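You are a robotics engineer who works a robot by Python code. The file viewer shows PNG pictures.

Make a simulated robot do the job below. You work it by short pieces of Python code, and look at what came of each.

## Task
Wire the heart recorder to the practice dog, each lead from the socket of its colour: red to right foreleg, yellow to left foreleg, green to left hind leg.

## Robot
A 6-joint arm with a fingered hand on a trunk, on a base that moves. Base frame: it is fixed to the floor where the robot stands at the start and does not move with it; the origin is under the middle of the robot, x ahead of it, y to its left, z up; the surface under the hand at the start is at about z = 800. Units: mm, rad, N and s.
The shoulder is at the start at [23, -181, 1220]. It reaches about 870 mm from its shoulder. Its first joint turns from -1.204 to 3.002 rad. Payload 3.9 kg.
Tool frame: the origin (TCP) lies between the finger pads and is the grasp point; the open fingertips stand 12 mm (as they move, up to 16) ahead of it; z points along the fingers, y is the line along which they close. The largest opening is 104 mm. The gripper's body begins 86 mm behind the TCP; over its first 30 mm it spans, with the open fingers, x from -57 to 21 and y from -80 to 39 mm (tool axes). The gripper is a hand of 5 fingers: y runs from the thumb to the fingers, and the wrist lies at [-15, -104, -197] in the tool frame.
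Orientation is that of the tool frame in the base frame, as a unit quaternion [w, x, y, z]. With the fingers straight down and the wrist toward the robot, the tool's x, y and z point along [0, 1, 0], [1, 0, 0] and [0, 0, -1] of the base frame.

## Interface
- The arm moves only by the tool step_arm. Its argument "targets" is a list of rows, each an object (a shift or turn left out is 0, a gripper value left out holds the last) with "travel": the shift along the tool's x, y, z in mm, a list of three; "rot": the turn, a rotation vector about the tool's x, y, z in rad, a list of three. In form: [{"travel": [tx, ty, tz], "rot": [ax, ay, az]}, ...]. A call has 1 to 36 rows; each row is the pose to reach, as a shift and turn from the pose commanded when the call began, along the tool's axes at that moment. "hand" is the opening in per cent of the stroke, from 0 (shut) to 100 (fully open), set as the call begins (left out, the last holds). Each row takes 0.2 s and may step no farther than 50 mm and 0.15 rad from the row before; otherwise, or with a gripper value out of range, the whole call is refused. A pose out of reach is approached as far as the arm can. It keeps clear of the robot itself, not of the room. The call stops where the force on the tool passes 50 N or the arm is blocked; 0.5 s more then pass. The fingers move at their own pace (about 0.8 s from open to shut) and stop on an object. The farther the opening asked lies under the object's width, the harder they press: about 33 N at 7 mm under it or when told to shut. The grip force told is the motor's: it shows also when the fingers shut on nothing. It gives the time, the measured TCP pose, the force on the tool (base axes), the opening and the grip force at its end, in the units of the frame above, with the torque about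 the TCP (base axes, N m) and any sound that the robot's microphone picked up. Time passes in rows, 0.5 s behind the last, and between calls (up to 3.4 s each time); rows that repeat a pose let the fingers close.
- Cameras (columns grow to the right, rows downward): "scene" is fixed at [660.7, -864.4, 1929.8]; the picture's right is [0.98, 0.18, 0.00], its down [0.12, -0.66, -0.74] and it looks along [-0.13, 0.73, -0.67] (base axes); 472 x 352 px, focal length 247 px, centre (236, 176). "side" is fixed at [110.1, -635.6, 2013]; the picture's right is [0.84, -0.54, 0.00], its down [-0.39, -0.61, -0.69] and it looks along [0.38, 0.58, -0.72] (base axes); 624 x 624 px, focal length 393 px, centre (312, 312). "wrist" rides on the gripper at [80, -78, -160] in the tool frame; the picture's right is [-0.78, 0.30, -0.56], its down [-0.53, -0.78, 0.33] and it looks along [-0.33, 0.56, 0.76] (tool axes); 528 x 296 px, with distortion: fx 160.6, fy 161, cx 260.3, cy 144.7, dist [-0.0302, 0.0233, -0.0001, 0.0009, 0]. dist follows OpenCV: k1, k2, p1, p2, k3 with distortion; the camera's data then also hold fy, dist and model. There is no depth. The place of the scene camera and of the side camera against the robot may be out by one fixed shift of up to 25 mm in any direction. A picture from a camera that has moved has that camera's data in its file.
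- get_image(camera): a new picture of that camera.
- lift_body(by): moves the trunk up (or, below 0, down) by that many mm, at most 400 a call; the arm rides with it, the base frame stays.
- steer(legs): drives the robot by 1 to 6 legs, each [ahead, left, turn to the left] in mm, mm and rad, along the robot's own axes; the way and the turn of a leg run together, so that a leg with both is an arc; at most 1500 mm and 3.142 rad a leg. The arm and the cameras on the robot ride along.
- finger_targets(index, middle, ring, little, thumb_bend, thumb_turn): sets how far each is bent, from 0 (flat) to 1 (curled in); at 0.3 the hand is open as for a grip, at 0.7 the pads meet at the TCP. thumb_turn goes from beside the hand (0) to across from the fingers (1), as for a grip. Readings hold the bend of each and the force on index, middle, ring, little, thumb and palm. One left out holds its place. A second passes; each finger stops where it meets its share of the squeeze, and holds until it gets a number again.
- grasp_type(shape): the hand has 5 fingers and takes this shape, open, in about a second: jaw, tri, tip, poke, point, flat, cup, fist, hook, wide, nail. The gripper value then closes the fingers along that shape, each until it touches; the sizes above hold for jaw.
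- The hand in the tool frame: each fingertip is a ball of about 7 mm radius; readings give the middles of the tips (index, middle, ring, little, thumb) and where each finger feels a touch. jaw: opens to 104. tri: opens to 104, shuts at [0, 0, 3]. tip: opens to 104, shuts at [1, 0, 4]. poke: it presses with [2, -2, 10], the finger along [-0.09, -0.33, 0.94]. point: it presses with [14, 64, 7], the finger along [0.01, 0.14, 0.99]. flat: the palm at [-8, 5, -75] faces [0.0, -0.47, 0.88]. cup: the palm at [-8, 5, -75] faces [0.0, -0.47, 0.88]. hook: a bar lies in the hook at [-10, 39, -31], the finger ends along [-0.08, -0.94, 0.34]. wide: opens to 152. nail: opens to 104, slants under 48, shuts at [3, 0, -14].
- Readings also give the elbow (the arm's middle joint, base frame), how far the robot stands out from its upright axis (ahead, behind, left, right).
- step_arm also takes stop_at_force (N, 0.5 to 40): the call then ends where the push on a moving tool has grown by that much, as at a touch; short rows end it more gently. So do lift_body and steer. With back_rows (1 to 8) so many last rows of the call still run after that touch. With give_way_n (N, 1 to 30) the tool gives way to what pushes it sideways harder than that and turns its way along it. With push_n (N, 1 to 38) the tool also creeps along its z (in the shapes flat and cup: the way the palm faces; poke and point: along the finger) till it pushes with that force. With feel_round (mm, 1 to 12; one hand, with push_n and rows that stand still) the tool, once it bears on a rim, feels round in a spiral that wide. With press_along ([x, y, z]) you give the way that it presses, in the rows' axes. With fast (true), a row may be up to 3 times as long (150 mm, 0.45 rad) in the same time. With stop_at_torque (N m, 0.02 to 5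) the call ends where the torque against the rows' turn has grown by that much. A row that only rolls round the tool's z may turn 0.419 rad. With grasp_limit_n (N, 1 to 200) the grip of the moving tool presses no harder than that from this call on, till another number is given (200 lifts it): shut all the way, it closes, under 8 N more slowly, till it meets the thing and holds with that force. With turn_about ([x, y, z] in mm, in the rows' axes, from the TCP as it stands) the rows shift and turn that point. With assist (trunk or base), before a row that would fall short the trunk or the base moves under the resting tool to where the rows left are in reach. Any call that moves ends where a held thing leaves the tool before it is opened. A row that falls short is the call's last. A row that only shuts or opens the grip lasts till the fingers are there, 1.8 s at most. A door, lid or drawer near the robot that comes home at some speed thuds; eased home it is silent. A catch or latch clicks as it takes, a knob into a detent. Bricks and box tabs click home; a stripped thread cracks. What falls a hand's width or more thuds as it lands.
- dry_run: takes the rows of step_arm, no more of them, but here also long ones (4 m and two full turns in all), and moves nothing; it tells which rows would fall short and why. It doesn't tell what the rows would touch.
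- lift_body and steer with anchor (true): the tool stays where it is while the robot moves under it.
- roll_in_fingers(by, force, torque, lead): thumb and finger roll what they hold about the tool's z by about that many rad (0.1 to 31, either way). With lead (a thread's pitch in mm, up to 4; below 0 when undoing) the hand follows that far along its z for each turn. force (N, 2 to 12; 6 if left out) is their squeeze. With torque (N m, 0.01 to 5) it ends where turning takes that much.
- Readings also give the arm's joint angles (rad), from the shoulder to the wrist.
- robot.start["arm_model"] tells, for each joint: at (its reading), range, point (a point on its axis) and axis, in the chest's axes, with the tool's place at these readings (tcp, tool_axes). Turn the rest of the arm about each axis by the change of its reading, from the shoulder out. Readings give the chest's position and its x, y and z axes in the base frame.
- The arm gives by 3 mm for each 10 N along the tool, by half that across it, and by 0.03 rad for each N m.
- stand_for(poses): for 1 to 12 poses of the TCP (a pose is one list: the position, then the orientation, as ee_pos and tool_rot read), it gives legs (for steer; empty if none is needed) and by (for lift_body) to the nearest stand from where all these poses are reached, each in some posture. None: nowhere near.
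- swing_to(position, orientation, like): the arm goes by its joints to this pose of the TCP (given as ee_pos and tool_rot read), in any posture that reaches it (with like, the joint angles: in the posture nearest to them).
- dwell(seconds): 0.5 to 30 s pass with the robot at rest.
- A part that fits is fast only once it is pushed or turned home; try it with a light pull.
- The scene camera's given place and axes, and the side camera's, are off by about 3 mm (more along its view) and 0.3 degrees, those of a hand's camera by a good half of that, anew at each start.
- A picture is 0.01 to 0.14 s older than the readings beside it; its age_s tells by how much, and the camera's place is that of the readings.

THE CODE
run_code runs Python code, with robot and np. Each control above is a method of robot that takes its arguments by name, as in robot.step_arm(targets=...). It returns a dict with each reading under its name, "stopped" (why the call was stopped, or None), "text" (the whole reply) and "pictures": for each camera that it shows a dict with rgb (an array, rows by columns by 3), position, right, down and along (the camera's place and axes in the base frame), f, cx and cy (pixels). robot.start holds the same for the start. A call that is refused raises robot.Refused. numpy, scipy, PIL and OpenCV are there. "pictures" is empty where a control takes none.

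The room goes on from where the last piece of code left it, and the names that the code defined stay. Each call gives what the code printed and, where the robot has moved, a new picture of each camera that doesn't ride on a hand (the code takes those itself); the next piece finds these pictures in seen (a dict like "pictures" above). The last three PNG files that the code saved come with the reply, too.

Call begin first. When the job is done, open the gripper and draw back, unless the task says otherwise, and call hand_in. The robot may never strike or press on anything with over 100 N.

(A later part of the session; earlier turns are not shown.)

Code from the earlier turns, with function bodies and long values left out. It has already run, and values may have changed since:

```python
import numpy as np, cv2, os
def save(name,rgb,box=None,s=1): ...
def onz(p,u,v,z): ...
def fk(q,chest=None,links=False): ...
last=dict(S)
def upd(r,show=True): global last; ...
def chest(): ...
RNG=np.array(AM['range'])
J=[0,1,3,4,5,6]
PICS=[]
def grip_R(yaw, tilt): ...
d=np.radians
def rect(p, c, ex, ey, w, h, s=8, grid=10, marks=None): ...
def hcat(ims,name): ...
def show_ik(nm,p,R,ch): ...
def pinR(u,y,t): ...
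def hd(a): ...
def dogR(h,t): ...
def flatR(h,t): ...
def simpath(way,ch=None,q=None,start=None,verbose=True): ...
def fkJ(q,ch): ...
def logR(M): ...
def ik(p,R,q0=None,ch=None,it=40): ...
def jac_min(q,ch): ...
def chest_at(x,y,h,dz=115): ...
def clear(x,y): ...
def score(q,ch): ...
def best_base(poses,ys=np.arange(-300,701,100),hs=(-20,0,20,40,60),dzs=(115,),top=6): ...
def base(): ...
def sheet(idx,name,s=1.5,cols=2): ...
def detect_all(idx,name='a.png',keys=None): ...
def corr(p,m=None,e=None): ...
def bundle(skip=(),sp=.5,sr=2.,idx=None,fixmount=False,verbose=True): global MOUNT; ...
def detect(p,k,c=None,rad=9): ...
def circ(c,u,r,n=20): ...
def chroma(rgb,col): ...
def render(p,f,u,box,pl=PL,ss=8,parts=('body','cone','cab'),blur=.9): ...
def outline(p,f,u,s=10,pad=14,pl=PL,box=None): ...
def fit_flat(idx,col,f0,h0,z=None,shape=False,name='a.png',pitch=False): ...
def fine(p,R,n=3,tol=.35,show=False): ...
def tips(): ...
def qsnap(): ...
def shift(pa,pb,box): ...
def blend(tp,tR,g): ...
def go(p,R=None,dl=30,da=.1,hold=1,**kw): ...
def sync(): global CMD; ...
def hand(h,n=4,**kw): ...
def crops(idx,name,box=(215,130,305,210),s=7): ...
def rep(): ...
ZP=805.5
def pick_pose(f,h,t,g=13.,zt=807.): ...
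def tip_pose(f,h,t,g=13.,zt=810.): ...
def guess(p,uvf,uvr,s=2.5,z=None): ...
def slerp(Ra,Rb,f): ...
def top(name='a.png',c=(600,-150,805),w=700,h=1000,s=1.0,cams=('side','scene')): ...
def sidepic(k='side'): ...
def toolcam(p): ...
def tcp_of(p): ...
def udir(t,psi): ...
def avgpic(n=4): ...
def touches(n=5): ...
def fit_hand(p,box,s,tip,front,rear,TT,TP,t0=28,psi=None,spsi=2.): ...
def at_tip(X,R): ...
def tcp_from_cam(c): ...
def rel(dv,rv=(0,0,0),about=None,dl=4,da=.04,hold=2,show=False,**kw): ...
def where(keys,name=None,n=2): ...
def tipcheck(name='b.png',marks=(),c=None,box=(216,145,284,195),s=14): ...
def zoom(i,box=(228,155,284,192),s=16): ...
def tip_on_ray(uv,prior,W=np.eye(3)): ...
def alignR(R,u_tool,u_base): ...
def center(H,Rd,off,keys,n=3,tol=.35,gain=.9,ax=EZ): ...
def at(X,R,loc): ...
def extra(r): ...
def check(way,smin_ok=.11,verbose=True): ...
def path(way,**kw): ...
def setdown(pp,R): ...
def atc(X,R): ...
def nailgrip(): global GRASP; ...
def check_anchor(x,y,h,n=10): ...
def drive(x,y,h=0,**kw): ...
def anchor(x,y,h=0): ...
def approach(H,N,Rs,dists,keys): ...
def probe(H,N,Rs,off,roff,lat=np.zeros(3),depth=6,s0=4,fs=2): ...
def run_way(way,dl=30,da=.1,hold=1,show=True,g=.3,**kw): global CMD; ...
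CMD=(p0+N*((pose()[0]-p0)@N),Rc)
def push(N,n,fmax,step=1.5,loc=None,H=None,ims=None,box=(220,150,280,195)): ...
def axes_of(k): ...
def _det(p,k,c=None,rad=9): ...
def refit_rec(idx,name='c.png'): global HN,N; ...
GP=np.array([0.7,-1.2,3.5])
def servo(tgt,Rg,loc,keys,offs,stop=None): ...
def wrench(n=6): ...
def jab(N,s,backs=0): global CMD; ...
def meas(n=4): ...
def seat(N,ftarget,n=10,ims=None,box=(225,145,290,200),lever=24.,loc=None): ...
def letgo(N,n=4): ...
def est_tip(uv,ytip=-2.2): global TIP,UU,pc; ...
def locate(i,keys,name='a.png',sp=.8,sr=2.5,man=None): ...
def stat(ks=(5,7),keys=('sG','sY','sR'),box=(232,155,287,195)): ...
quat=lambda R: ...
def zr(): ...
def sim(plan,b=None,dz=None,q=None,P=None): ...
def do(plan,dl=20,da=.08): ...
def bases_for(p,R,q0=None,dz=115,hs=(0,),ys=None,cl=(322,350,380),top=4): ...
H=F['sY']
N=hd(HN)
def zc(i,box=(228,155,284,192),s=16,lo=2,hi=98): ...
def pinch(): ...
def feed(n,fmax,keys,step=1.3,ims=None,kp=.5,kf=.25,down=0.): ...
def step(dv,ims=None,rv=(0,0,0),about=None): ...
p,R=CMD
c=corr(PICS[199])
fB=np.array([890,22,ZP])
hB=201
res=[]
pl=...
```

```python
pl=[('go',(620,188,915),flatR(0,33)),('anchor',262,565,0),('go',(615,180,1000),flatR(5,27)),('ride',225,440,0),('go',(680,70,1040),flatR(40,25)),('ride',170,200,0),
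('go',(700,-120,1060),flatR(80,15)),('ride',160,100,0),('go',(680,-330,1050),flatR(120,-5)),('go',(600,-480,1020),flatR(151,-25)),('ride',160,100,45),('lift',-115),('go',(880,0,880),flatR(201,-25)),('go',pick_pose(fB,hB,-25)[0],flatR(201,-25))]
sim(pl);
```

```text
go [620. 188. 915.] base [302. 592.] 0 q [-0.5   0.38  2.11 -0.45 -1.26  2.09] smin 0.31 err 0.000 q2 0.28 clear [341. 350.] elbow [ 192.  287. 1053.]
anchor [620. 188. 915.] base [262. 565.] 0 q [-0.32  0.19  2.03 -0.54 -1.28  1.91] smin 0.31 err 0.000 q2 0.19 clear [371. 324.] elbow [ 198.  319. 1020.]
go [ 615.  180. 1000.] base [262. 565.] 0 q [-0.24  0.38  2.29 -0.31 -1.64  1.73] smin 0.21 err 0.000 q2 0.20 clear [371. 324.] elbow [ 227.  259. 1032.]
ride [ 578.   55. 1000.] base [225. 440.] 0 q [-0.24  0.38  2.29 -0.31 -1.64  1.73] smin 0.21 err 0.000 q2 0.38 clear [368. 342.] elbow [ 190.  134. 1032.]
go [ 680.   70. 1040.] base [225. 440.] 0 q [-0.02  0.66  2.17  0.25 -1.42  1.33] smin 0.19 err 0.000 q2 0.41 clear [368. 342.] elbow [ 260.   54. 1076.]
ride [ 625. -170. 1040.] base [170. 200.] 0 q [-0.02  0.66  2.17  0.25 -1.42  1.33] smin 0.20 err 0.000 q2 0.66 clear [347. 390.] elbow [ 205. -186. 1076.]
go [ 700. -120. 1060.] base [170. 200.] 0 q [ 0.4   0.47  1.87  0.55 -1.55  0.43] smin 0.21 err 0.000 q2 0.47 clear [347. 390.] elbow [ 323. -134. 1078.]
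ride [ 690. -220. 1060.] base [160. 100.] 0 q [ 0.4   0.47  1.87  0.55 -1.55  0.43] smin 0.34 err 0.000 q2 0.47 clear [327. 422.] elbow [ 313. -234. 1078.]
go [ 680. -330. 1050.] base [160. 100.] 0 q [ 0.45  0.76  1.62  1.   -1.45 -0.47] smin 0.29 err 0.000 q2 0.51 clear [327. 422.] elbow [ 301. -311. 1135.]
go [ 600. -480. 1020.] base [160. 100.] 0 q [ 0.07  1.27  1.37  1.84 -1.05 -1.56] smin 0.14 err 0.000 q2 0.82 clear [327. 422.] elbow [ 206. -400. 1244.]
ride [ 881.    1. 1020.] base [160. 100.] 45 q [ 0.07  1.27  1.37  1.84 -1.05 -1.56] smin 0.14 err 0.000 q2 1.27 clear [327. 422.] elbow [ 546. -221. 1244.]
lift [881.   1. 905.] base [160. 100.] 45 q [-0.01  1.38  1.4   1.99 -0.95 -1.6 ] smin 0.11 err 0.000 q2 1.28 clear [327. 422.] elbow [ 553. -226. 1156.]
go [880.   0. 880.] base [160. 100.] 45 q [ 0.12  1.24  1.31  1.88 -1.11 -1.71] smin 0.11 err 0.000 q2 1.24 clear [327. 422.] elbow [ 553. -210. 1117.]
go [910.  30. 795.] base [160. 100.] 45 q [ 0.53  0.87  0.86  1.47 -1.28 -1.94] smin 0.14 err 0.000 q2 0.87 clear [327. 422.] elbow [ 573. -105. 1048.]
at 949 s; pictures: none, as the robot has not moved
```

```python
pl=[('go',(620,188,915),flatR(0,33)),('anchor',262,565,0),('go',(615,180,1000),flatR(5,27)),('ride',225,440,0),('go',(680,70,1040),flatR(40,25)),('ride',170,200,0),
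('go',(700,-120,1060),flatR(80,15)),('ride',176,150,0),('go',(690,-280,1060),flatR(120,-5)),('go',(640,-400,1055),flatR(163,-25)),('ride',176,150,38),('lift',-150),('go',(885,5,870),flatR(201,-25))]
sim(pl+[('go',pick_pose(fB,hB,-25)[0],flatR(201,-25))]);
print('----');do(pl[:6])
```

```text
go [620. 188. 915.] base [302. 592.] 0 q [-0.5   0.38  2.11 -0.45 -1.26  2.09] smin 0.31 err 0.000 q2 0.28 clear [341. 350.] elbow [ 192.  287. 1053.]
anchor [620. 188. 915.] base [262. 565.] 0 q [-0.32  0.19  2.03 -0.54 -1.28  1.91] smin 0.31 err 0.000 q2 0.19 clear [371. 324.] elbow [ 198.  319. 1020.]
go [ 615.  180. 1000.] base [262. 565.] 0 q [-0.24  0.38  2.29 -0.31 -1.64  1.73] smin 0.21 err 0.000 q2 0.20 clear [371. 324.] elbow [ 227.  259. 1032.]
ride [ 578.   55. 1000.] base [225. 440.] 0 q [-0.24  0.38  2.29 -0.31 -1.64  1.73] smin 0.21 err 0.000 q2 0.38 clear [368. 342.] elbow [ 190.  134. 1032.]
go [ 680.   70. 1040.] base [225. 440.] 0 q [-0.02  0.66  2.17  0.25 -1.42  1.33] smin 0.19 err 0.000 q2 0.41 clear [368. 342.] elbow [ 260.   54. 1076.]
ride [ 625. -170. 1040.] base [170. 200.] 0 q [-0.02  0.66  2.17  0.25 -1.42  1.33] smin 0.20 err 0.000 q2 0.66 clear [347. 390.] elbow [ 205. -186. 1076.]
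go [ 700. -120. 1060.] base [170. 200.] 0 q [ 0.4   0.47  1.87  0.55 -1.55  0.43] smin 0.21 err 0.000 q2 0.47 clear [347. 390.] elbow [ 323. -134. 1078.]
ride [ 706. -170. 1060.] base [176. 150.] 0 q [ 0.4   0.47  1.87  0.55 -1.55  0.43] smin 0.34 err 0.000 q2 0.47 clear [326. 416.] elbow [ 329. -184. 1078.]
go [ 690. -280. 1060.] base [176. 150.] 0 q [ 0.44  0.79  1.66  1.03 -1.45 -0.44] smin 0.28 err 0.000 q2 0.51 clear [326. 416.] elbow [ 312. -269. 1140.]
go [ 640. -400. 1055.] base [176. 150.] 0 q [ 0.36  1.13  1.31  1.7  -1.38 -1.64] smin 0.17 err 0.000 q2 0.85 clear [326. 416.] elbow [ 263. -333. 1217.]
ride [ 880.    2. 1055.] base [176. 150.] 38 q [ 0.36  1.13  1.31  1.7  -1.38 -1.64] smin 0.17 err 0.000 q2 1.13 clear [326. 416.] elbow [ 542. -177. 1217.]
lift [880.   2. 905.] base [176. 150.] 38 q [ 0.3   1.23  1.37  1.82 -1.29 -1.65] smin 0.15 err 0.000 q2 1.14 clear [326. 416.] elbow [ 544. -191. 1086.]
go [885.   5. 870.] base [176. 150.] 38 q [ 0.34  1.13  1.31  1.73 -1.31 -1.7 ] smin 0.15 err 0.000 q2 1.13 clear [326. 416.] elbow [ 546. -174. 1059.]
go [910.  30. 795.] base [176. 150.] 38 q [ 0.58  0.86  0.98  1.44 -1.39 -1.89] smin 0.17 err 0.000 q2 0.86 clear [326. 416.] elbow [ 568.  -96. 1013.]
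----
[620. 188. 915.] q [-0.5   0.4   2.11 -0.45 -1.27  2.1 ] smin 0.30 err 0.000 q2min 0.32 elbow [ 192.  283. 1055.]
   -> [620. 190. 917.] open 30.6 F [-0.3, -0.2, -0.9] []
anchor q [-0.32  0.19  2.03 -0.54 -1.28  1.91] smin 0.31 err 0.000 q2min 0.19 clear [371. 324.]
stop: None | pos [618.8, 188.5, 915.9] F [-0.4, 0.0, -0.1] T [0.0, 0.0, 0.02] open 30.6 grip 0.0 ff [0.0, 0.0, 0.0, 0.0, 0.0, 0.0] []
base [263.5   563.5     0.007] []
   -> [619. 188. 916.] open 30.6 F [-0.4, 0.0, -0.1] []
[ 615.  180. 1000.] q [-0.24  0.39  2.29 -0.3  -1.65  1.74] smin 0.21 err 0.000 q2min 0.23 elbow [ 227.  255. 1032.]
   -> [ 616.  181. 1000.] open 30.6 F [-0.6, 0.0, 0.9] []
stop: None | pos [578.6, 58.7, 999.9] F [0.7, 1.3, -0.2] T [0.01, -0.01, 0.0] open 30.6 grip 0.0 ff [0.1, 0.0, 0.0, 0.0, 0.1, 0.0] []
base [219.9   439.2     0.013] []
   -> [ 579.   59. 1000.] open 30.6 F [0.7, 1.3, -0.2] []
[ 680.   70. 1040.] q [-0.04  0.71  2.17  0.28 -1.4   1.37] smin 0.18 err 0.000 q2min 0.44 elbow [ 257.   45. 1085.]
   -> [ 678.   68. 1039.] open 30.4 F [-0.2, 0.0, 0.6] []
stop: None | pos [629.9, -168.2, 1038.1] F [0.0, 0.4, 0.3] T [-0.01, 0.0, 0.02] open 30.4 grip 0.1 ff [0.0, 0.1, 0.0, 0.0, 0.0, 0.0] []
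base [173.5   201.3     0.005] []
   -> [ 630. -168. 1038.] open 30.4 F [0.0, 0.4, 0.3] []
at 961 s; pictures: scene, side
```

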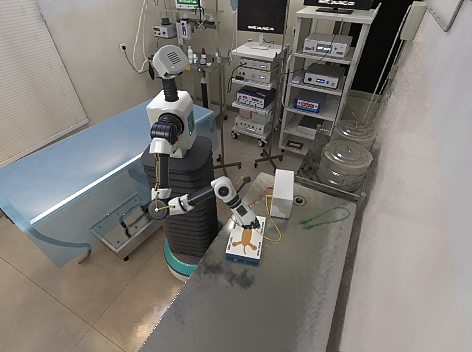

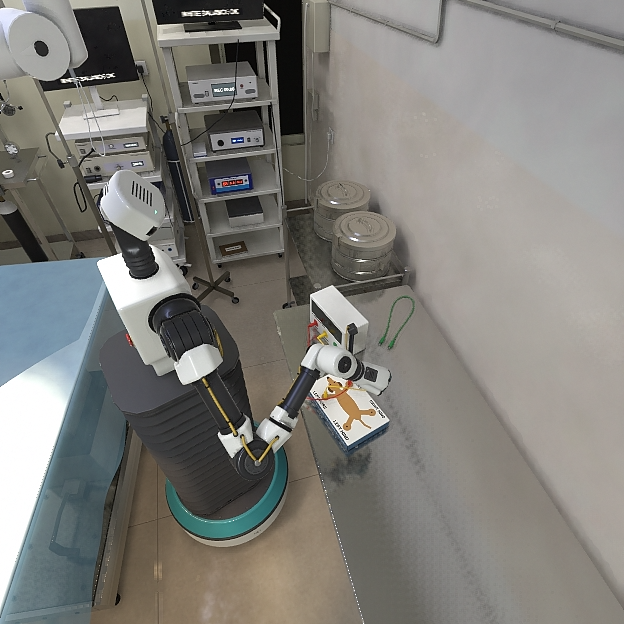

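```python
pl[11]=('lift',-132)
ok=do(pl[6:12]);print(last['chest position'],last['joint angles'],last['elbow'])
avgpic(3);save('w.png',PICS[-1]['rgb'],None,2.5);print(len(PICS)-1)
```

```text
[ 700. -120. 1060.] q [ 0.38  0.51  1.89  0.58 -1.53  0.46] smin 0.20 err 0.000 q2min 0.51 elbow [ 321. -141. 1080.]
   -> [ 699. -120. 1061.] open 30.4 F [-0.6, 0.8, -0.3] []
stop: None | pos [703.6, -170.1, 1061.0] F [0.2, -0.3, -0.5] T [0.02, -0.01, 0.03] open 30.4 grip 0.0 ff [0.1, 0.0, 0.0, 0.0, 0.0, 0.1] []
base [175.3   151.5     0.007] []
   -> [ 704. -170. 1061.] open 30.4 F [0.2, -0.3, -0.5] []
[ 690. -280. 1060.] q [ 0.42  0.82  1.67  1.05 -1.44 -0.43] smin 0.27 err 0.000 q2min 0.55 elbow [ 310. -272. 1143.]
   -> [ 689. -278. 1060.] open 30.4 F [-0.5, 0.4, -0.1] []
[ 640. -400. 1055.] q [ 0.34  1.16  1.31  1.73 -1.37 -1.65] smin 0.16 err 0.000 q2min 0.88 elbow [ 262. -334. 1221.]
   -> [ 641. -400. 1055.] open 30.4 F [-0.5, -0.3, -0.4] []
stop: None | pos [881.8, 2.0, 1055.6] F [0.5, -0.6, -0.6] T [-0.03, -0.03, 0.02] open 30.4 grip 0.0 ff [0.0, 0.0, 0.0, 0.0, 0.1, 0.0] []
base [175.6   151.5     0.667] []
   -> [ 882.    2. 1056.] open 30.4 F [0.5, -0.6, -0.6] []
stop: None | pos [882.3, 2.0, 924.3] F [-0.6, 0.8, 0.2] T [-0.01, -0.02, -0.01] open 30.4 grip 0.1 ff [0.1, 0.0, 0.0, 0.0, 0.1, 0.1] []
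   -> [882.   2. 924.] open 30.4 F [-0.6, 0.8, 0.2] []
[168.5, 140.3, 1199.9] [0.265, 1.285, 0.0, 1.388, 1.873, -1.265, -1.646] [544.5, -190.3, 1111.8]
242
at 975 s; pictures: scene, side, w.png
```

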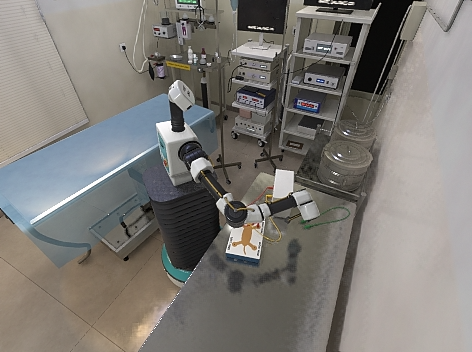

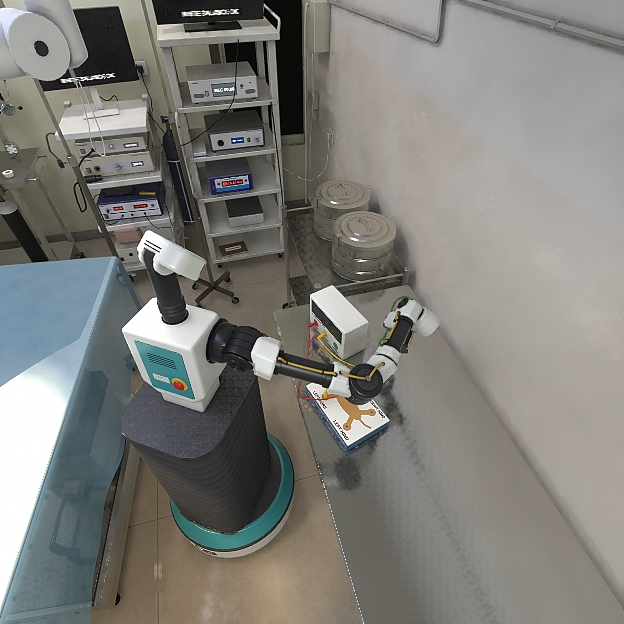

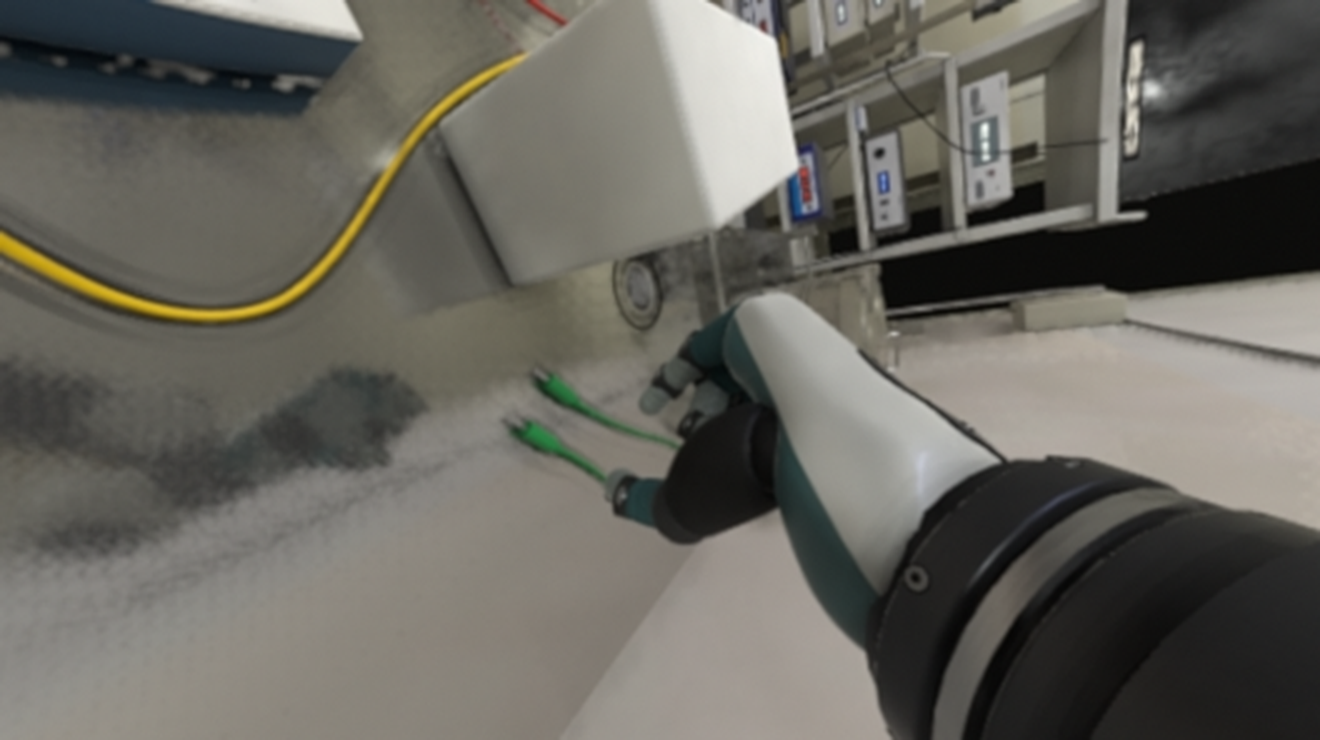

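```python
pB0,hB0=guess(PICS[242],(520,428),(555,450));pA0,hA0=guess(PICS[242],(545,380),(580,405));print(pB0,hB0,pA0,hA0)
Rv=flatR(203,-20)
idx=[]
for P_ in ([905,20,865],[915,25,840]):
    path([(np.array(P_,float),Rv)],show=False,hold=2,dl=15);avgpic(3);idx.append(len(PICS)-1)
save('w.png',PICS[-1]['rgb'],None,2.5)
fB,hB,uB=fit_flat(idx,'g',pB0,hB0,z=ZP,name='a.png')
fA,hA,uA=fit_flat(idx,'g',pA0,hA0,z=ZP,name='b.png')
print('A in B frame: along %.1f lateral %.1f'%((fA-fB)@uB,(fA-fB)@hd(hB-90)),last['elbow'])
```

```text
[892.21   19.927 805.5  ] -154.0349416363497 [876.807  57.703 805.5  ] -151.56575737420317
[905.  20. 865.] q [ 0.66  0.93  1.01  1.44 -1.57 -1.79] smin 0.16 err 0.000 q2min 0.93 elbow [ 580.  -98. 1051.]
[915.  25. 840.] q [ 0.76  0.86  0.84  1.34 -1.57 -1.9 ] smin 0.13 err 0.000 q2min 0.86 elbow [ 592.  -70. 1051.]
plug [ 896.37   26.4   805.5  -153.61    5.9    27.5     0.  ] rms 0.152
plug [ 878.89   62.58  805.5  -153.3     5.9    27.5     0.  ] rms 0.187
A in B frame: along -0.4 lateral 40.2 [584.8, -76.3, 1047.3]
at 979 s; pictures: scene, side, w.png, a.png, b.png
```

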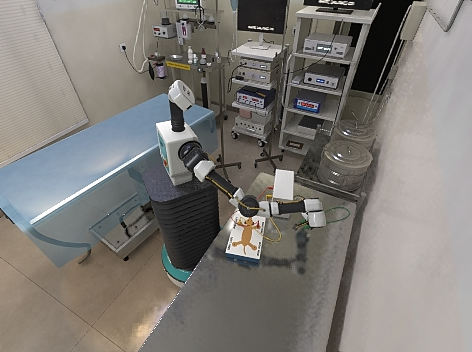

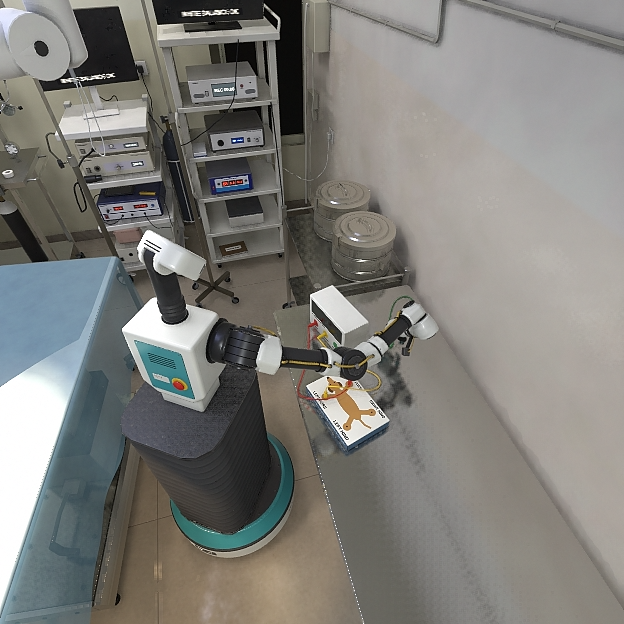

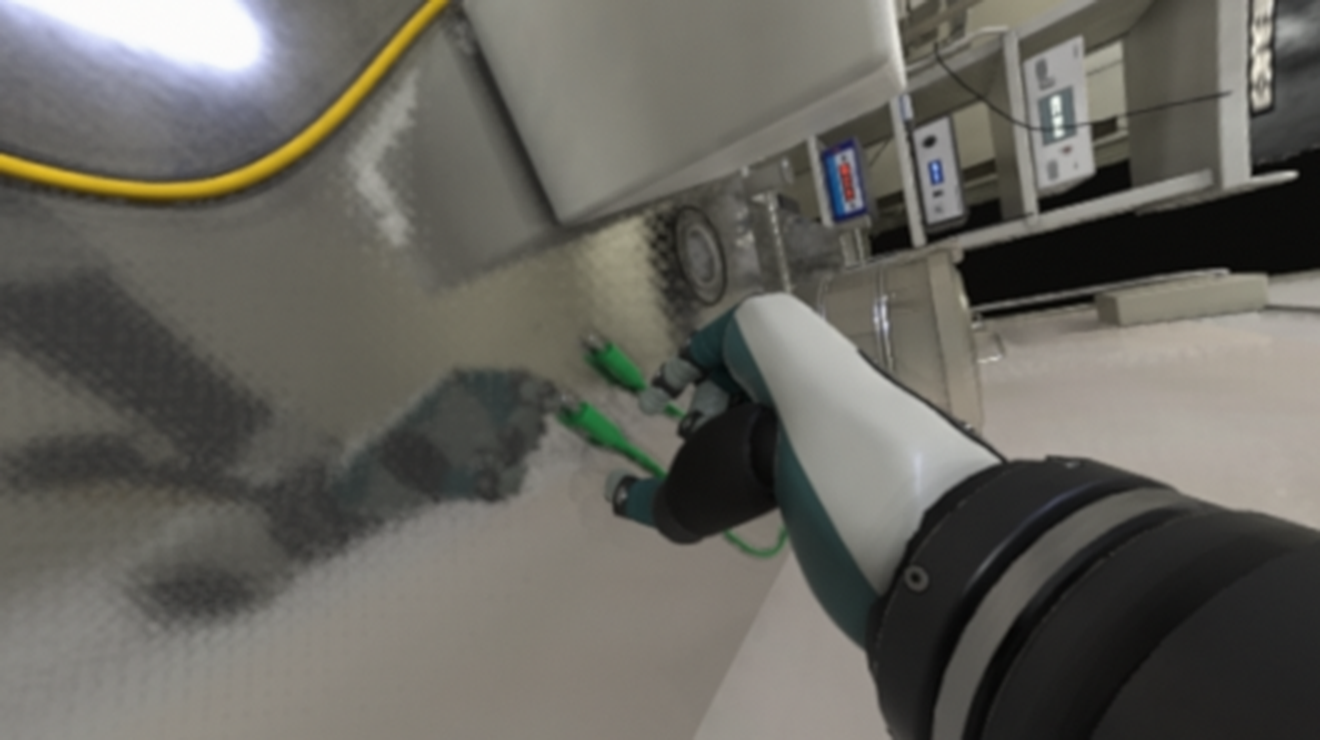

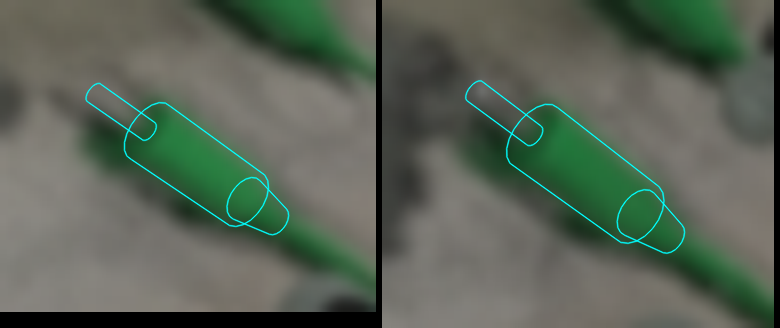

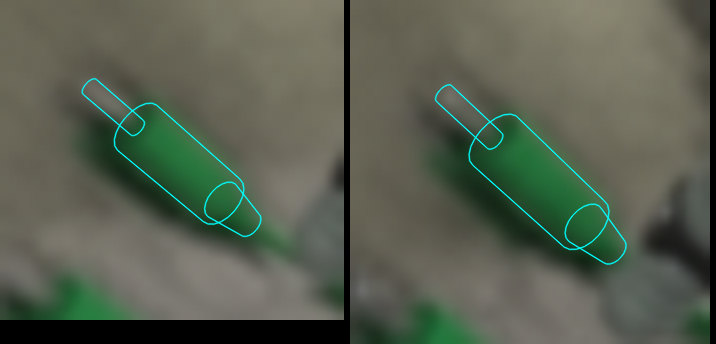

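```python
hB%=360;hA%=360
hand(20,5,grasp_limit_n=5);sync()
pt,Rt=tip_pose(fB,hB,-25,g=19,zt=811.5)
path([(pt+[0,0,20],Rt)],show=False,hold=2)
r=go(pt,Rt,dl=1.5,stop_at_force=3,hold=1,show=False);print(r['stopped']);rep()
avgpic(2);ims=[zoom(len(PICS)-1,(215,135,300,215),7)]
if not r['stopped']:
    sv=hd(hB+90)*34
    assert check([(pt+sv,Rt)]);r=go(pt+sv,Rt,dl=1.5,stop_at_force=4,hold=2,show=False);print(r['stopped']);rep()
    avgpic(2);ims.append(zoom(len(PICS)-1,(215,135,300,215),7))
    rel(-sv*.08,dl=2);rel([0,0,30],dl=5)
    avgpic(3);save('w.png',PICS[-1]['rgb'],None,2.5)
hcat(ims,'a.png')
```

```text
stop: None | pos [914.0, 26.4, 839.0] F [0.1, -0.5, -0.2] T [-0.03, 0.0, 0.0] open 19.9 grip 0.0 ff [0.0, 0.1, 0.0, 0.0, 0.0, 0.1] []
[912.  35. 835.] q [ 0.65  0.88  0.95  1.44 -1.51 -1.95] smin 0.14 err 0.000 q2min 0.87 elbow [ 580.  -86. 1040.]
None
   z 816.1 Fz [0.2, 0.4, -0.7] ff [0.0, 0.0, 0.0, 0.0, 0.0, 0.0] tips [[0.2, 16.9, 4.0], [-1.1, -19.1, 2.4]] tipz [812.4 814.4] touch []
[927.   5. 815.] q [ 0.99  0.82  0.41  1.22 -1.55 -2.28] smin 0.01 err 0.010 q2min 0.82 elbow [ 616.  -40. 1086.]
Traceback (most recent call last):
  File "code146", line 9, in <module>
    assert check([(pt+sv,Rt)]);r=go(pt+sv,Rt,dl=1.5,stop_at_force=4,hold=2,show=False);print(r['stopped']);rep()
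           ~~~~~^^^^^^^^^^^^^^
AssertionError
at 984 s; pictures: scene, side
```

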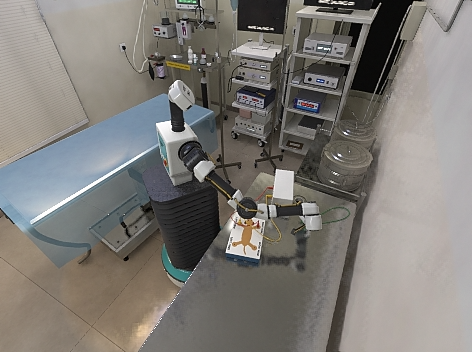

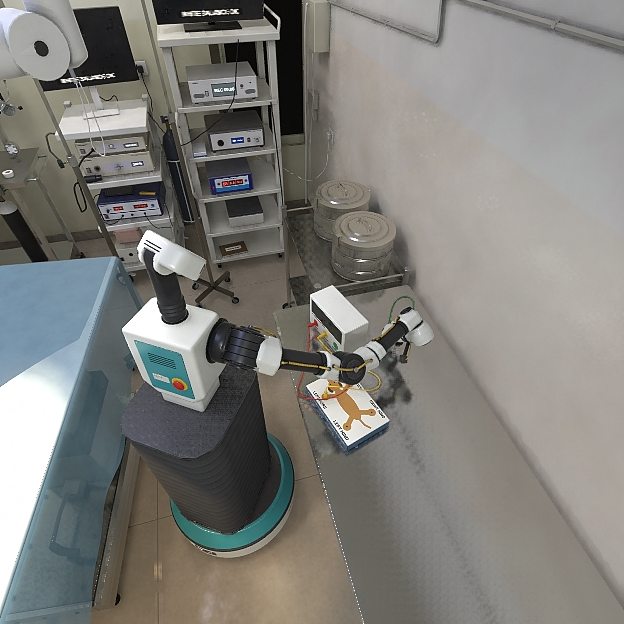

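```python
sv=hd(hB+90)*32
for (bx,by,bh) in [(176,151,38),(172,130,45),(166,110,50),(160,90,55)]:
  for dz in (-20,-50):
    for (hh,t) in [(hB,-25),(hB,-33),(hB-10,-30)]:
        out=[]
        for P_,R_ in (tip_pose(fB+sv,hh,t,g=19,zt=811.5),pick_pose(fB+sv,hh,t,g=13.5)):
            ch=chest_at(bx,by,d(bh),dz);q,e=ik(P_,R_,None,ch);out.append((round(e,3),round(jac_min(q,ch),2),q[J].round(2).tolist(),round(fk(q,ch,True)[2][3][2])))
        print((bx,by,bh),round(clear(bx,by)[0]),dz,round(hh),t,out[0],out[1][:2],out[1][3])
```

```text
(176, 151, 38) 327 -20 206 -25 (0.018, np.float64(0.04), [1.11, 0.79, 0.24, 1.13, -1.52, -2.37], 1111) (0.076, np.float64(0.07)) 1056
(176, 151, 38) 327 -20 206 -33 (0.0, np.float64(0.12), [0.65, 0.89, 0.79, 1.52, -1.41, -2.2], 1045) (0.0, np.float64(0.05)) 1059
(176, 151, 38) 327 -20 196 -30 (0.0, np.float64(0.17), [0.51, 0.92, 0.98, 1.53, -1.26, -1.93], 1035) (0.0, np.float64(0.14)) 1033
(176, 151, 38) 327 -50 206 -25 (0.0, np.float64(0.09), [0.83, 0.86, 0.71, 1.34, -1.58, -2.09], 1036) (0.003, np.float64(0.01)) 1070
(176, 151, 38) 327 -50 206 -33 (0.0, np.float64(0.15), [0.6, 0.95, 0.94, 1.58, -1.41, -2.09], 1019) (0.0, np.float64(0.12)) 1019
(176, 151, 38) 327 -50 196 -30 (0.0, np.float64(0.18), [0.48, 0.98, 1.09, 1.58, -1.27, -1.84], 1015) (0.0, np.float64(0.17)) 1008
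(172, 130, 45) 324 -20 206 -25 (0.0, np.float64(0.09), [0.63, 0.98, 0.73, 1.53, -1.46, -2.1], 1061) (0.003, np.float64(0.01)) 1079
(172, 130, 45) 324 -20 206 -33 (0.0, np.float64(0.14), [0.37, 1.06, 0.92, 1.79, -1.26, -2.14], 1057) (0.0, np.float64(0.11)) 1050
(172, 130, 45) 324 -20 196 -30 (0.0, np.float64(0.16), [0.23, 1.11, 1.08, 1.8, -1.08, -1.89], 1062) (0.0, np.float64(0.15)) 1048
(172, 130, 45) 324 -50 206 -25 (0.0, np.float64(0.12), [0.54, 1.05, 0.88, 1.62, -1.45, -2.0], 1038) (0.0, np.float64(0.1)) 1034
(172, 130, 45) 324 -50 206 -33 (0.0, np.float64(0.14), [0.3, 1.15, 1.03, 1.87, -1.23, -2.07], 1046) (0.0, np.float64(0.14)) 1032
(172, 130, 45) 324 -50 196 -30 (0.0, np.float64(0.15), [0.17, 1.21, 1.17, 1.89, -1.05, -1.83], 1057) (0.0, np.float64(0.16)) 1037
(166, 110, 50) 324 -20 206 -25 (0.0, np.float64(0.1), [0.44, 1.08, 0.8, 1.71, -1.37, -2.06], 1068) (0.0, np.float64(0.06)) 1066
(166, 110, 50) 324 -20 206 -33 (0.0, np.float64(0.13), [0.18, 1.18, 0.96, 1.99, -1.15, -2.15], 1079) (0.0, np.float64(0.12)) 1062
(166, 110, 50) 324 -20 196 -30 (0.0, np.float64(0.14), [0.03, 1.24, 1.1, 2.02, -0.95, -1.92], 1093) (0.0, np.float64(0.14)) 1070
(166, 110, 50) 324 -50 206 -25 (0.0, np.float64(0.12), [0.35, 1.17, 0.92, 1.82, -1.34, -1.98], 1055) (0.0, np.float64(0.1)) 1043
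(166, 110, 50) 324 -50 206 -33 (0.0, np.float64(0.12), [0.08, 1.29, 1.05, 2.12, -1.09, -2.12], 1078) (0.0, np.float64(0.13)) 1054
(166, 110, 50) 324 -50 196 -30 (0.0, np.float64(0.11), [-0.09, 1.37, 1.16, 2.2, -0.88, -1.92], 1102) (0.0, np.float64(0.13)) 1070
(160, 90, 55) 323 -20 206 -25 (0.0, np.float64(0.1), [0.25, 1.19, 0.83, 1.91, -1.27, -2.06], 1085) (0.0, np.float64(0.07)) 1072
(160, 90, 55) 323 -20 206 -33 (0.0, np.float64(0.12), [-0.03, 1.29, 0.95, 2.24, -1.04, -2.22], 1107) (0.0, np.float64(0.11)) 1082
(160, 90, 55) 323 -20 196 -30 (0.0, np.float64(0.11), [-0.21, 1.38, 1.07, 2.35, -0.82, -2.04], 1132) (0.0, np.float64(0.13)) 1099
(160, 90, 55) 323 -50 206 -25 (0.0, np.float64(0.1), [0.13, 1.3, 0.93, 2.06, -1.22, -2.02], 1083) (0.0, np.float64(0.1)) 1061
(160, 90, 55) 323 -50 206 -33 (0.0, np.float64(0.09), [-0.19, 1.43, 1.01, 2.47, -0.98, -2.25], 1119) (0.0, np.float64(0.11)) 1084
(160, 90, 55) 323 -50 196 -30 (0.0, np.float64(0.05), [-0.45, 1.58, 1.08, 2.76, -0.77, -2.2], 1159) (0.0, np.float64(0.1)) 1112
at 984 s; pictures: none, as the robot has not moved
```

```python
rel([0,0,25],dl=5)
pt,Rt=tip_pose(fB,hB-5,-30,g=18,zt=811.5);pt2,Rt2=tip_pose(fB+sv,hB-9,-30,g=18,zt=811.5)
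path([(pt+[0,0,55],Rt)],show=False)
r=upd(robot.lift_body(by=-30));sync();print(last['chest position'])
path([(pt+[0,0,20],Rt)],show=False,hold=2)
assert check([(pt,Rt),(pt2,Rt2)])
r=go(pt,Rt,dl=1.5,stop_at_force=3,hold=1,show=False);print(r['stopped']);rep()
avgpic(2);ims=[zoom(len(PICS)-1,(215,135,300,215),7)]
if not r['stopped']:
    r=go(pt2,Rt2,dl=1.5,stop_at_force=4,hold=2,show=False);print(r['stopped']);rep()
    avgpic(2);ims.append(zoom(len(PICS)-1,(215,135,300,215),7))
    rel(-sv*.08,dl=2);rel([0,0,30],dl=5)
    avgpic(3);save('w.png',PICS[-1]['rgb'],None,2.5)
hcat(ims,'a.png');print(last['elbow'])
```

```text
[912.  33. 870.] q [ 0.43  1.03  1.23  1.62 -1.3  -1.79] smin 0.18 err 0.000 q2min 0.96 elbow [ 556. -140. 1050.]
stop: None | pos [911.1, 31.9, 839.4] F [-0.4, 0.0, 0.0] T [0.04, 0.01, 0.05] open 20.4 grip 0.1 ff [0.1, 0.0, 0.1, 0.1, 0.1, 0.1] []
[173.2, 144.6, 1173.2]
[912.  33. 835.] q [ 0.43  1.04  1.23  1.64 -1.28 -1.8 ] smin 0.19 err 0.000 q2min 1.04 elbow [ 557. -140. 1021.]
[912.  33. 815.] q [ 0.43  1.    1.19  1.62 -1.27 -1.84] smin 0.19 err 0.000 q2min 1.00 elbow [ 556. -133. 1012.]
[926.   4. 815.] q [ 0.46  1.02  1.1   1.63 -1.26 -1.86] smin 0.17 err 0.000 q2min 1.01 elbow [ 561. -134. 1020.]
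None
   z 815.7 Fz [-0.1, -0.2, -0.1] ff [0.0, 0.1, 0.0, 0.1, 0.0, 0.0] tips [[0.2, 16.9, 4.0], [-1.1, -19.1, 2.4]] tipz [812.1 814.2] touch []
None
   z 813.8 Fz [-0.31, 0.08, -0.07] ff [0.1, 0.0, 0.0, 0.1, 0.0, 0.0] tips [[0.2, 16.9, 4.0], [-1.1, -19.1, 2.4]] tipz [810.2 812.3] touch []
[554.3, -147.5, 1036.5]
at 1000 s; pictures: scene, side, w.png, a.png
```

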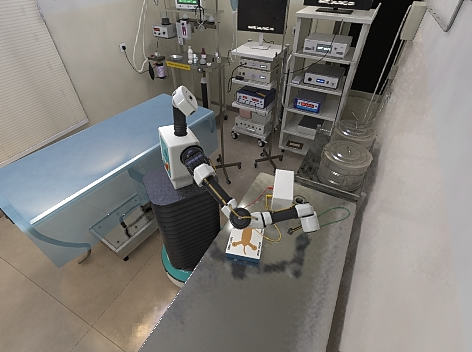

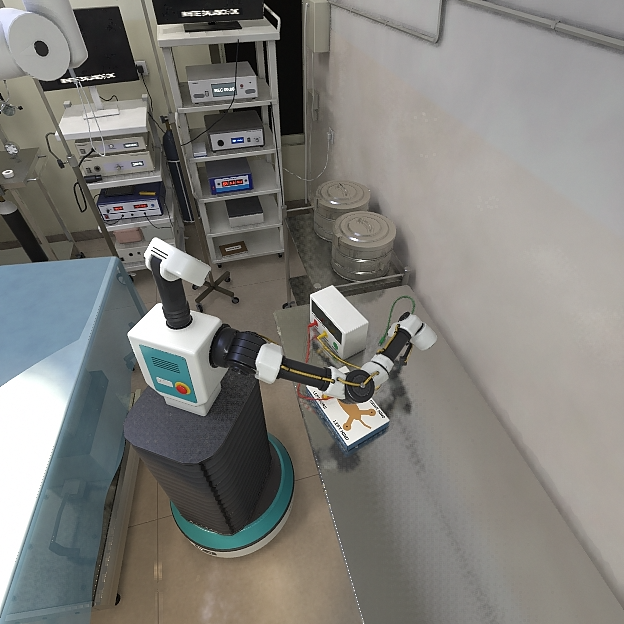

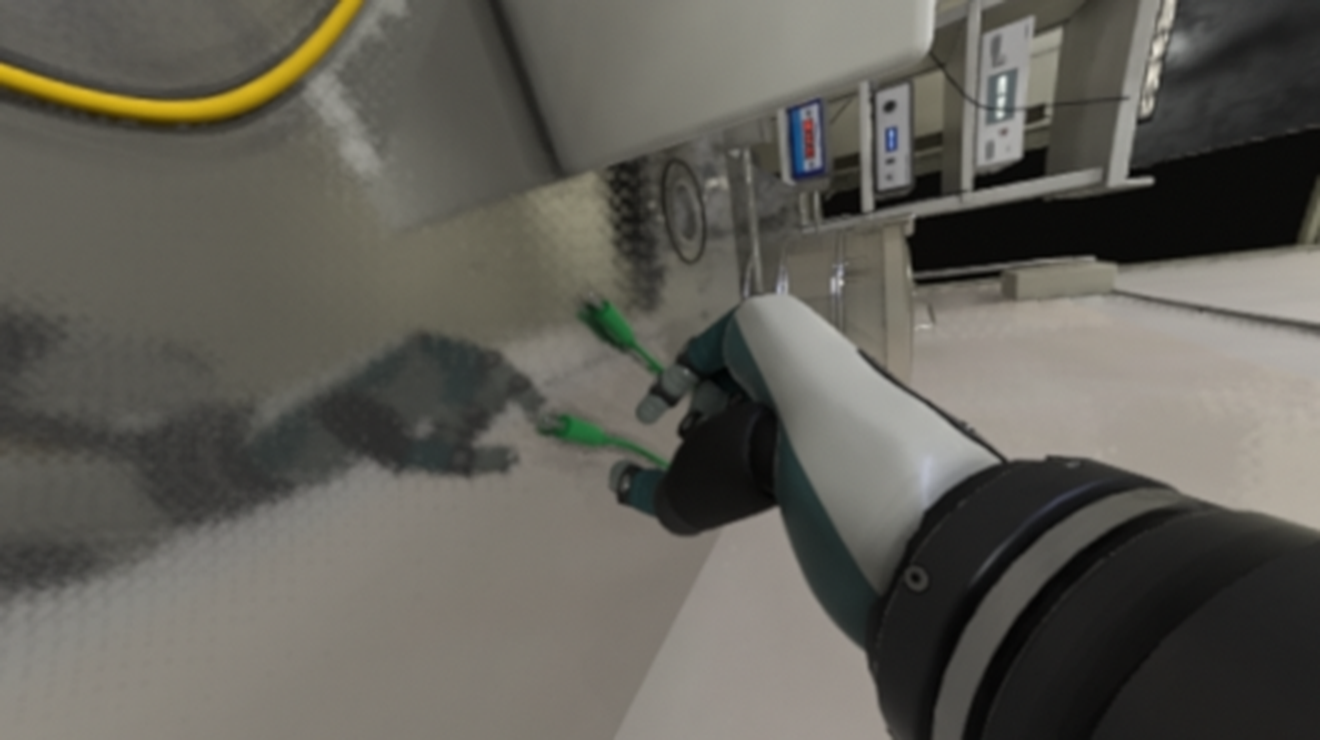

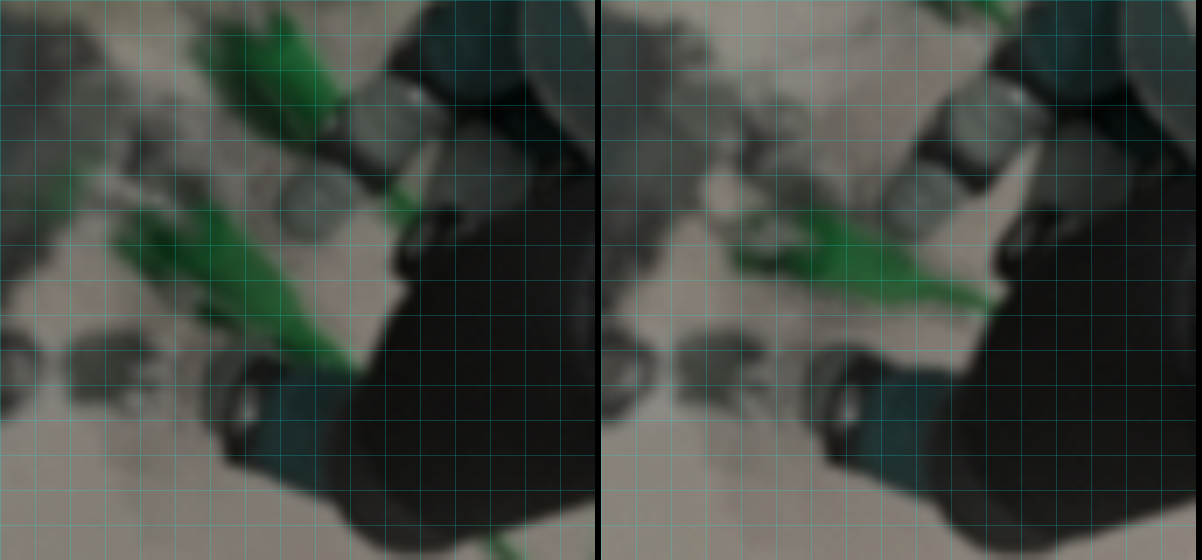

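```python
i0=len(PICS)-1
pB0,hB0=guess(PICS[i0],(562,426),(605,439));print(pB0,hB0)
rel([-8,0,15],dl=8)
upd(robot.grasp_type(shape='nail'));hand(22,6,grasp_limit_n=5);sync()
avgpic(3);idx=[i0,len(PICS)-1]
fB,hB,uB=fit_flat(idx,'g',pB0,hB0,z=ZP,name='a.png');hB%=360
fA,hA,uA=fit_flat(idx,'g',fA,hA,z=ZP,name='b.png');hA%=360
print('A in B frame: along %.1f lateral %.1f'%((fA-fB)@uB,(fA-fB)@hd(hB-90)))
for hh in (hB,hB-8,hB-15):
  for t in (-30,-36):
    P_,R_=pick_pose(fB,hh,t,g=13.5);q,e=ik(P_,R_);print(round(hh),t,round(e,3),round(jac_min(q,chest()),2),q[J].round(2),fk(q,chest(),True)[2][3].round(),(P_+R_@np.array([80,-78,-160])).round())
```

```text
[910.809  -2.117 805.5  ] -142.55701412056763
stop: None | pos [916.7, 6.9, 860.0] F [-0.2, 0.2, 0.6] T [-0.05, 0.02, 0.01] open 97.3 grip 0.0 ff [0.0, 0.0, 0.1, 0.0, 0.1, 0.0] []
stop: None | pos [916.7, 6.9, 860.0] F [-0.1, -0.4, 0.2] T [0.0, 0.0, 0.0] open 22.6 grip 0.0 ff [0.0, 0.0, 0.0, 0.1, 0.1, 0.0] []
plug [ 911.73   -1.68  805.5  -142.58    5.9    27.5     0.  ] rms 0.12
plug [878.43  61.39 805.5  206.97   5.9   27.5    0.  ] rms 0.215
A in B frame: along -11.9 lateral 70.3
217 -30 0.031 0.03 [ 0.97  0.84  0.48  1.29 -1.63 -2.43] [ 616.  -46. 1053.] [ 859. -140.  894.]
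217 -36 0.033 0.05 [ 1.14  0.83  0.2   1.23 -1.59 -2.67] [ 630.  -32. 1086.] [ 852. -145.  879.]
209 -30 0.0 0.07 [ 0.85  0.87  0.62  1.39 -1.54 -2.27] [ 604.  -62. 1037.] [ 840. -131.  894.]
209 -36 0.0 0.11 [ 0.67  0.93  0.79  1.58 -1.43 -2.27] [ 584.  -93. 1021.] [ 833. -135.  879.]
202 -30 0.0 0.13 [ 0.65  0.92  0.86  1.51 -1.39 -2.06] [ 581.  -95. 1017.] [ 825. -121.  894.]
202 -36 0.0 0.16 [ 0.51  0.98  0.98  1.66 -1.26 -2.1 ] [ 565. -121. 1013.] [ 817. -125.  879.]
at 1005 s; pictures: scene, side, a.png, b.png
```

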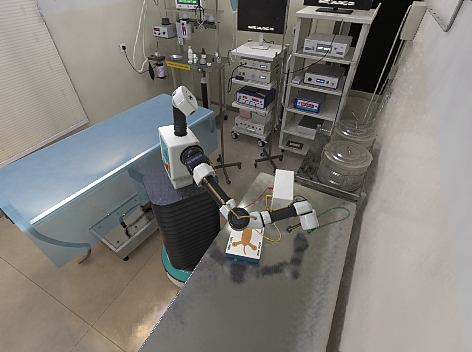

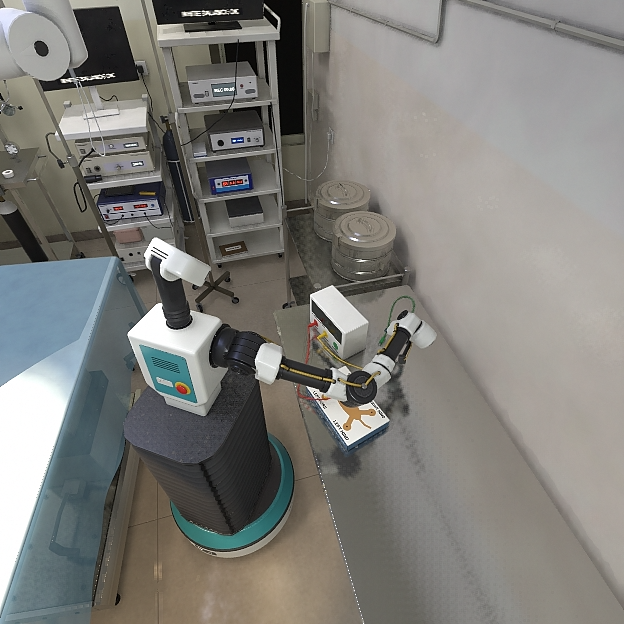

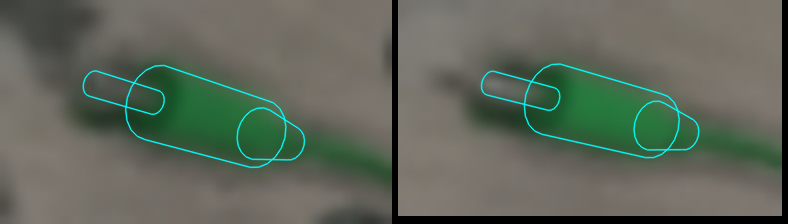

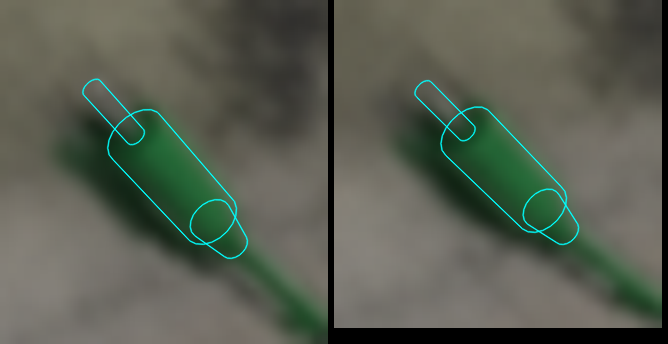

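```python
cB=fB-uB*13.5;hh=205
pp,Rp=pick_pose(cB+hd(hh)*13.5,hh,-33,g=13.5)
assert check([(pp+[0,0,30],Rp),(pp+[0,0,-3],Rp)])
setdown(pp,Rp);zr();print(pp);avgpic(2);zoom(len(PICS)-1,(215,135,300,215),10).save('a.png')
```

```text
[932.  11. 826.] q [ 0.58  0.99  0.99  1.61 -1.38 -2.04] smin 0.16 err 0.000 q2min 0.99 elbow [ 574. -116. 1024.]
[932.  11. 793.] q [ 0.62  0.93  0.87  1.57 -1.38 -2.13] smin 0.14 err 0.000 q2min 0.93 elbow [ 578.  -99. 1015.]
[932.  11. 826.] q [ 0.58  0.99  0.99  1.61 -1.38 -2.04] smin 0.16 err 0.000 q2min 0.99 elbow [ 574. -116. 1024.]
off [ 0.78 -0.6  15.04]
   z 797.4 Fz [-0.15, 0.32, 1.9] ff [1.6, 0.0, 0.0, 0.0, 0.2, 0.1] tips [[2.2, 19.4, -13.8], [3.4, -20.3, -15.4]] tipz [807.7 808.5] touch [([6.2, 14.3, -6.8], 799.7)]
   z 797.4 797.3 cmd [931.6  11.2 797.4] [-0.15, 0.32, 1.9] [1.6, 0.0, 0.0, 0.0, 0.2, 0.1]
[931.523  11.301 796.364]
at 1012 s; pictures: scene, side, a.png
```

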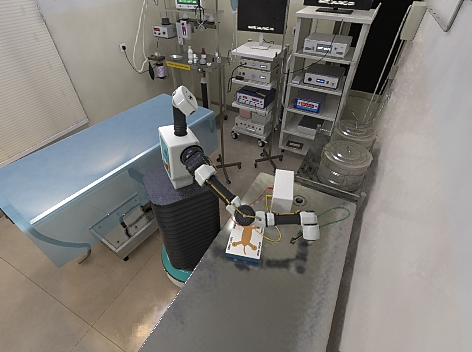

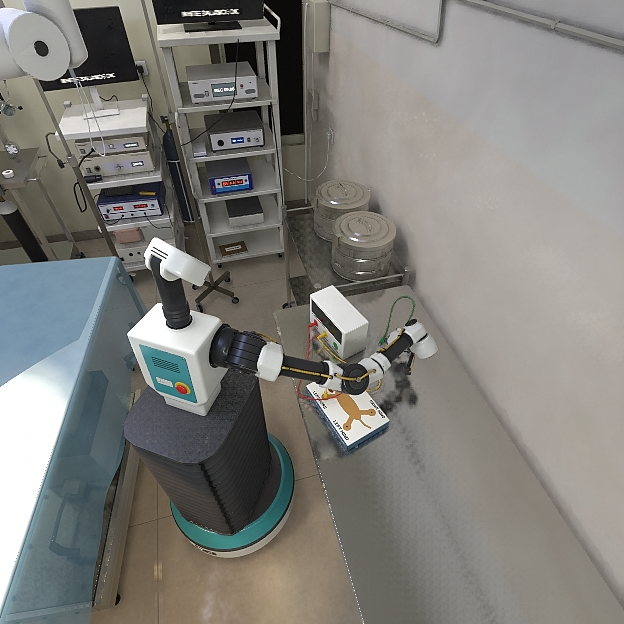

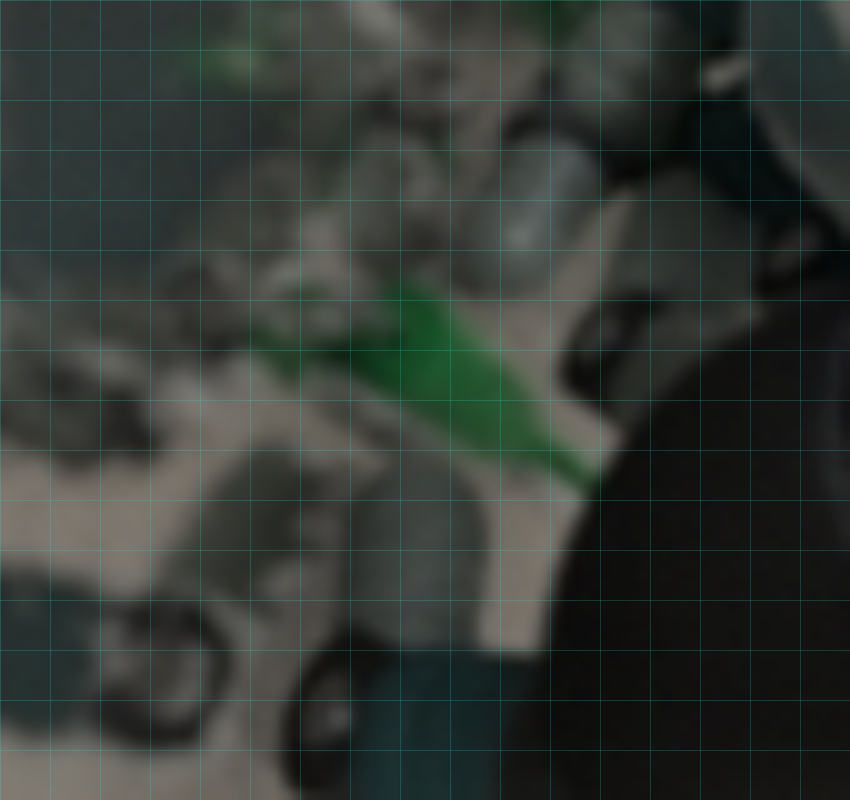

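```python
outline(corr(PICS[-1]),fB,uB,10,box=(215,135,300,215)).save('b.png')
ok=nailgrip();print(ok)
```

```text
z 797.6 Fz [-0.06, 0.86, 3.04] ff [6.5, 0.0, 0.0, 0.0, 4.2, 0.1] tips [[2.4, 11.4, -14.3], [2.4, -12.2, -16.4]] tipz [808.3 810. ] touch [([3.3, 6.1, -8.7], 803.1), ([3.6, -6.9, -13.0], 806.5)]
   z 803.9 Fz [0.09, 0.01, -0.4] ff [2.2, 0.0, 0.0, 0.1, 2.2, 0.0] tips [[4.1, 11.6, -13.4], [3.1, -13.2, -15.2]] tipz [812.9 815. ] touch [([2.6, 5.5, -10.7], 811.4), ([4.2, -7.4, -12.7], 812.3)]
stop: None | pos [930.4, 11.5, 803.9] F [0.6, -0.1, -0.1] T [0.02, 0.01, 0.0] open 8.5 grip 3.9 ff [3.1, 0.0, 0.0, 0.0, 3.1, 0.1] []
stop: None | pos [930.3, 11.5, 803.9] F [-0.4, 0.4, 0.5] T [0.01, 0.01, 0.0] open 7.8 grip 5.6 ff [4.9, 0.1, 0.0, 0.0, 4.7, 0.0] []
stop: None | pos [930.3, 11.5, 803.9] F [-0.6, 0.4, -0.6] T [0.01, 0.0, -0.01] open 7.1 grip 8.1 ff [6.7, 0.0, 0.1, 0.0, 6.7, 0.0] []
   z 803.9 Fz [0.1, -0.03, -0.2] ff [6.7, 0.0, 0.1, 0.0, 6.7, 0.0] tips [[2.2, 9.9, -13.6], [3.1, -13.2, -15.2]] tipz [814.1 814.9] touch [([0.2, 5.2, -8.8], 811.2), ([1.7, -6.3, -11.7], 812.8)]
True
at 1020 s; pictures: scene, side, b.png, a.png
```

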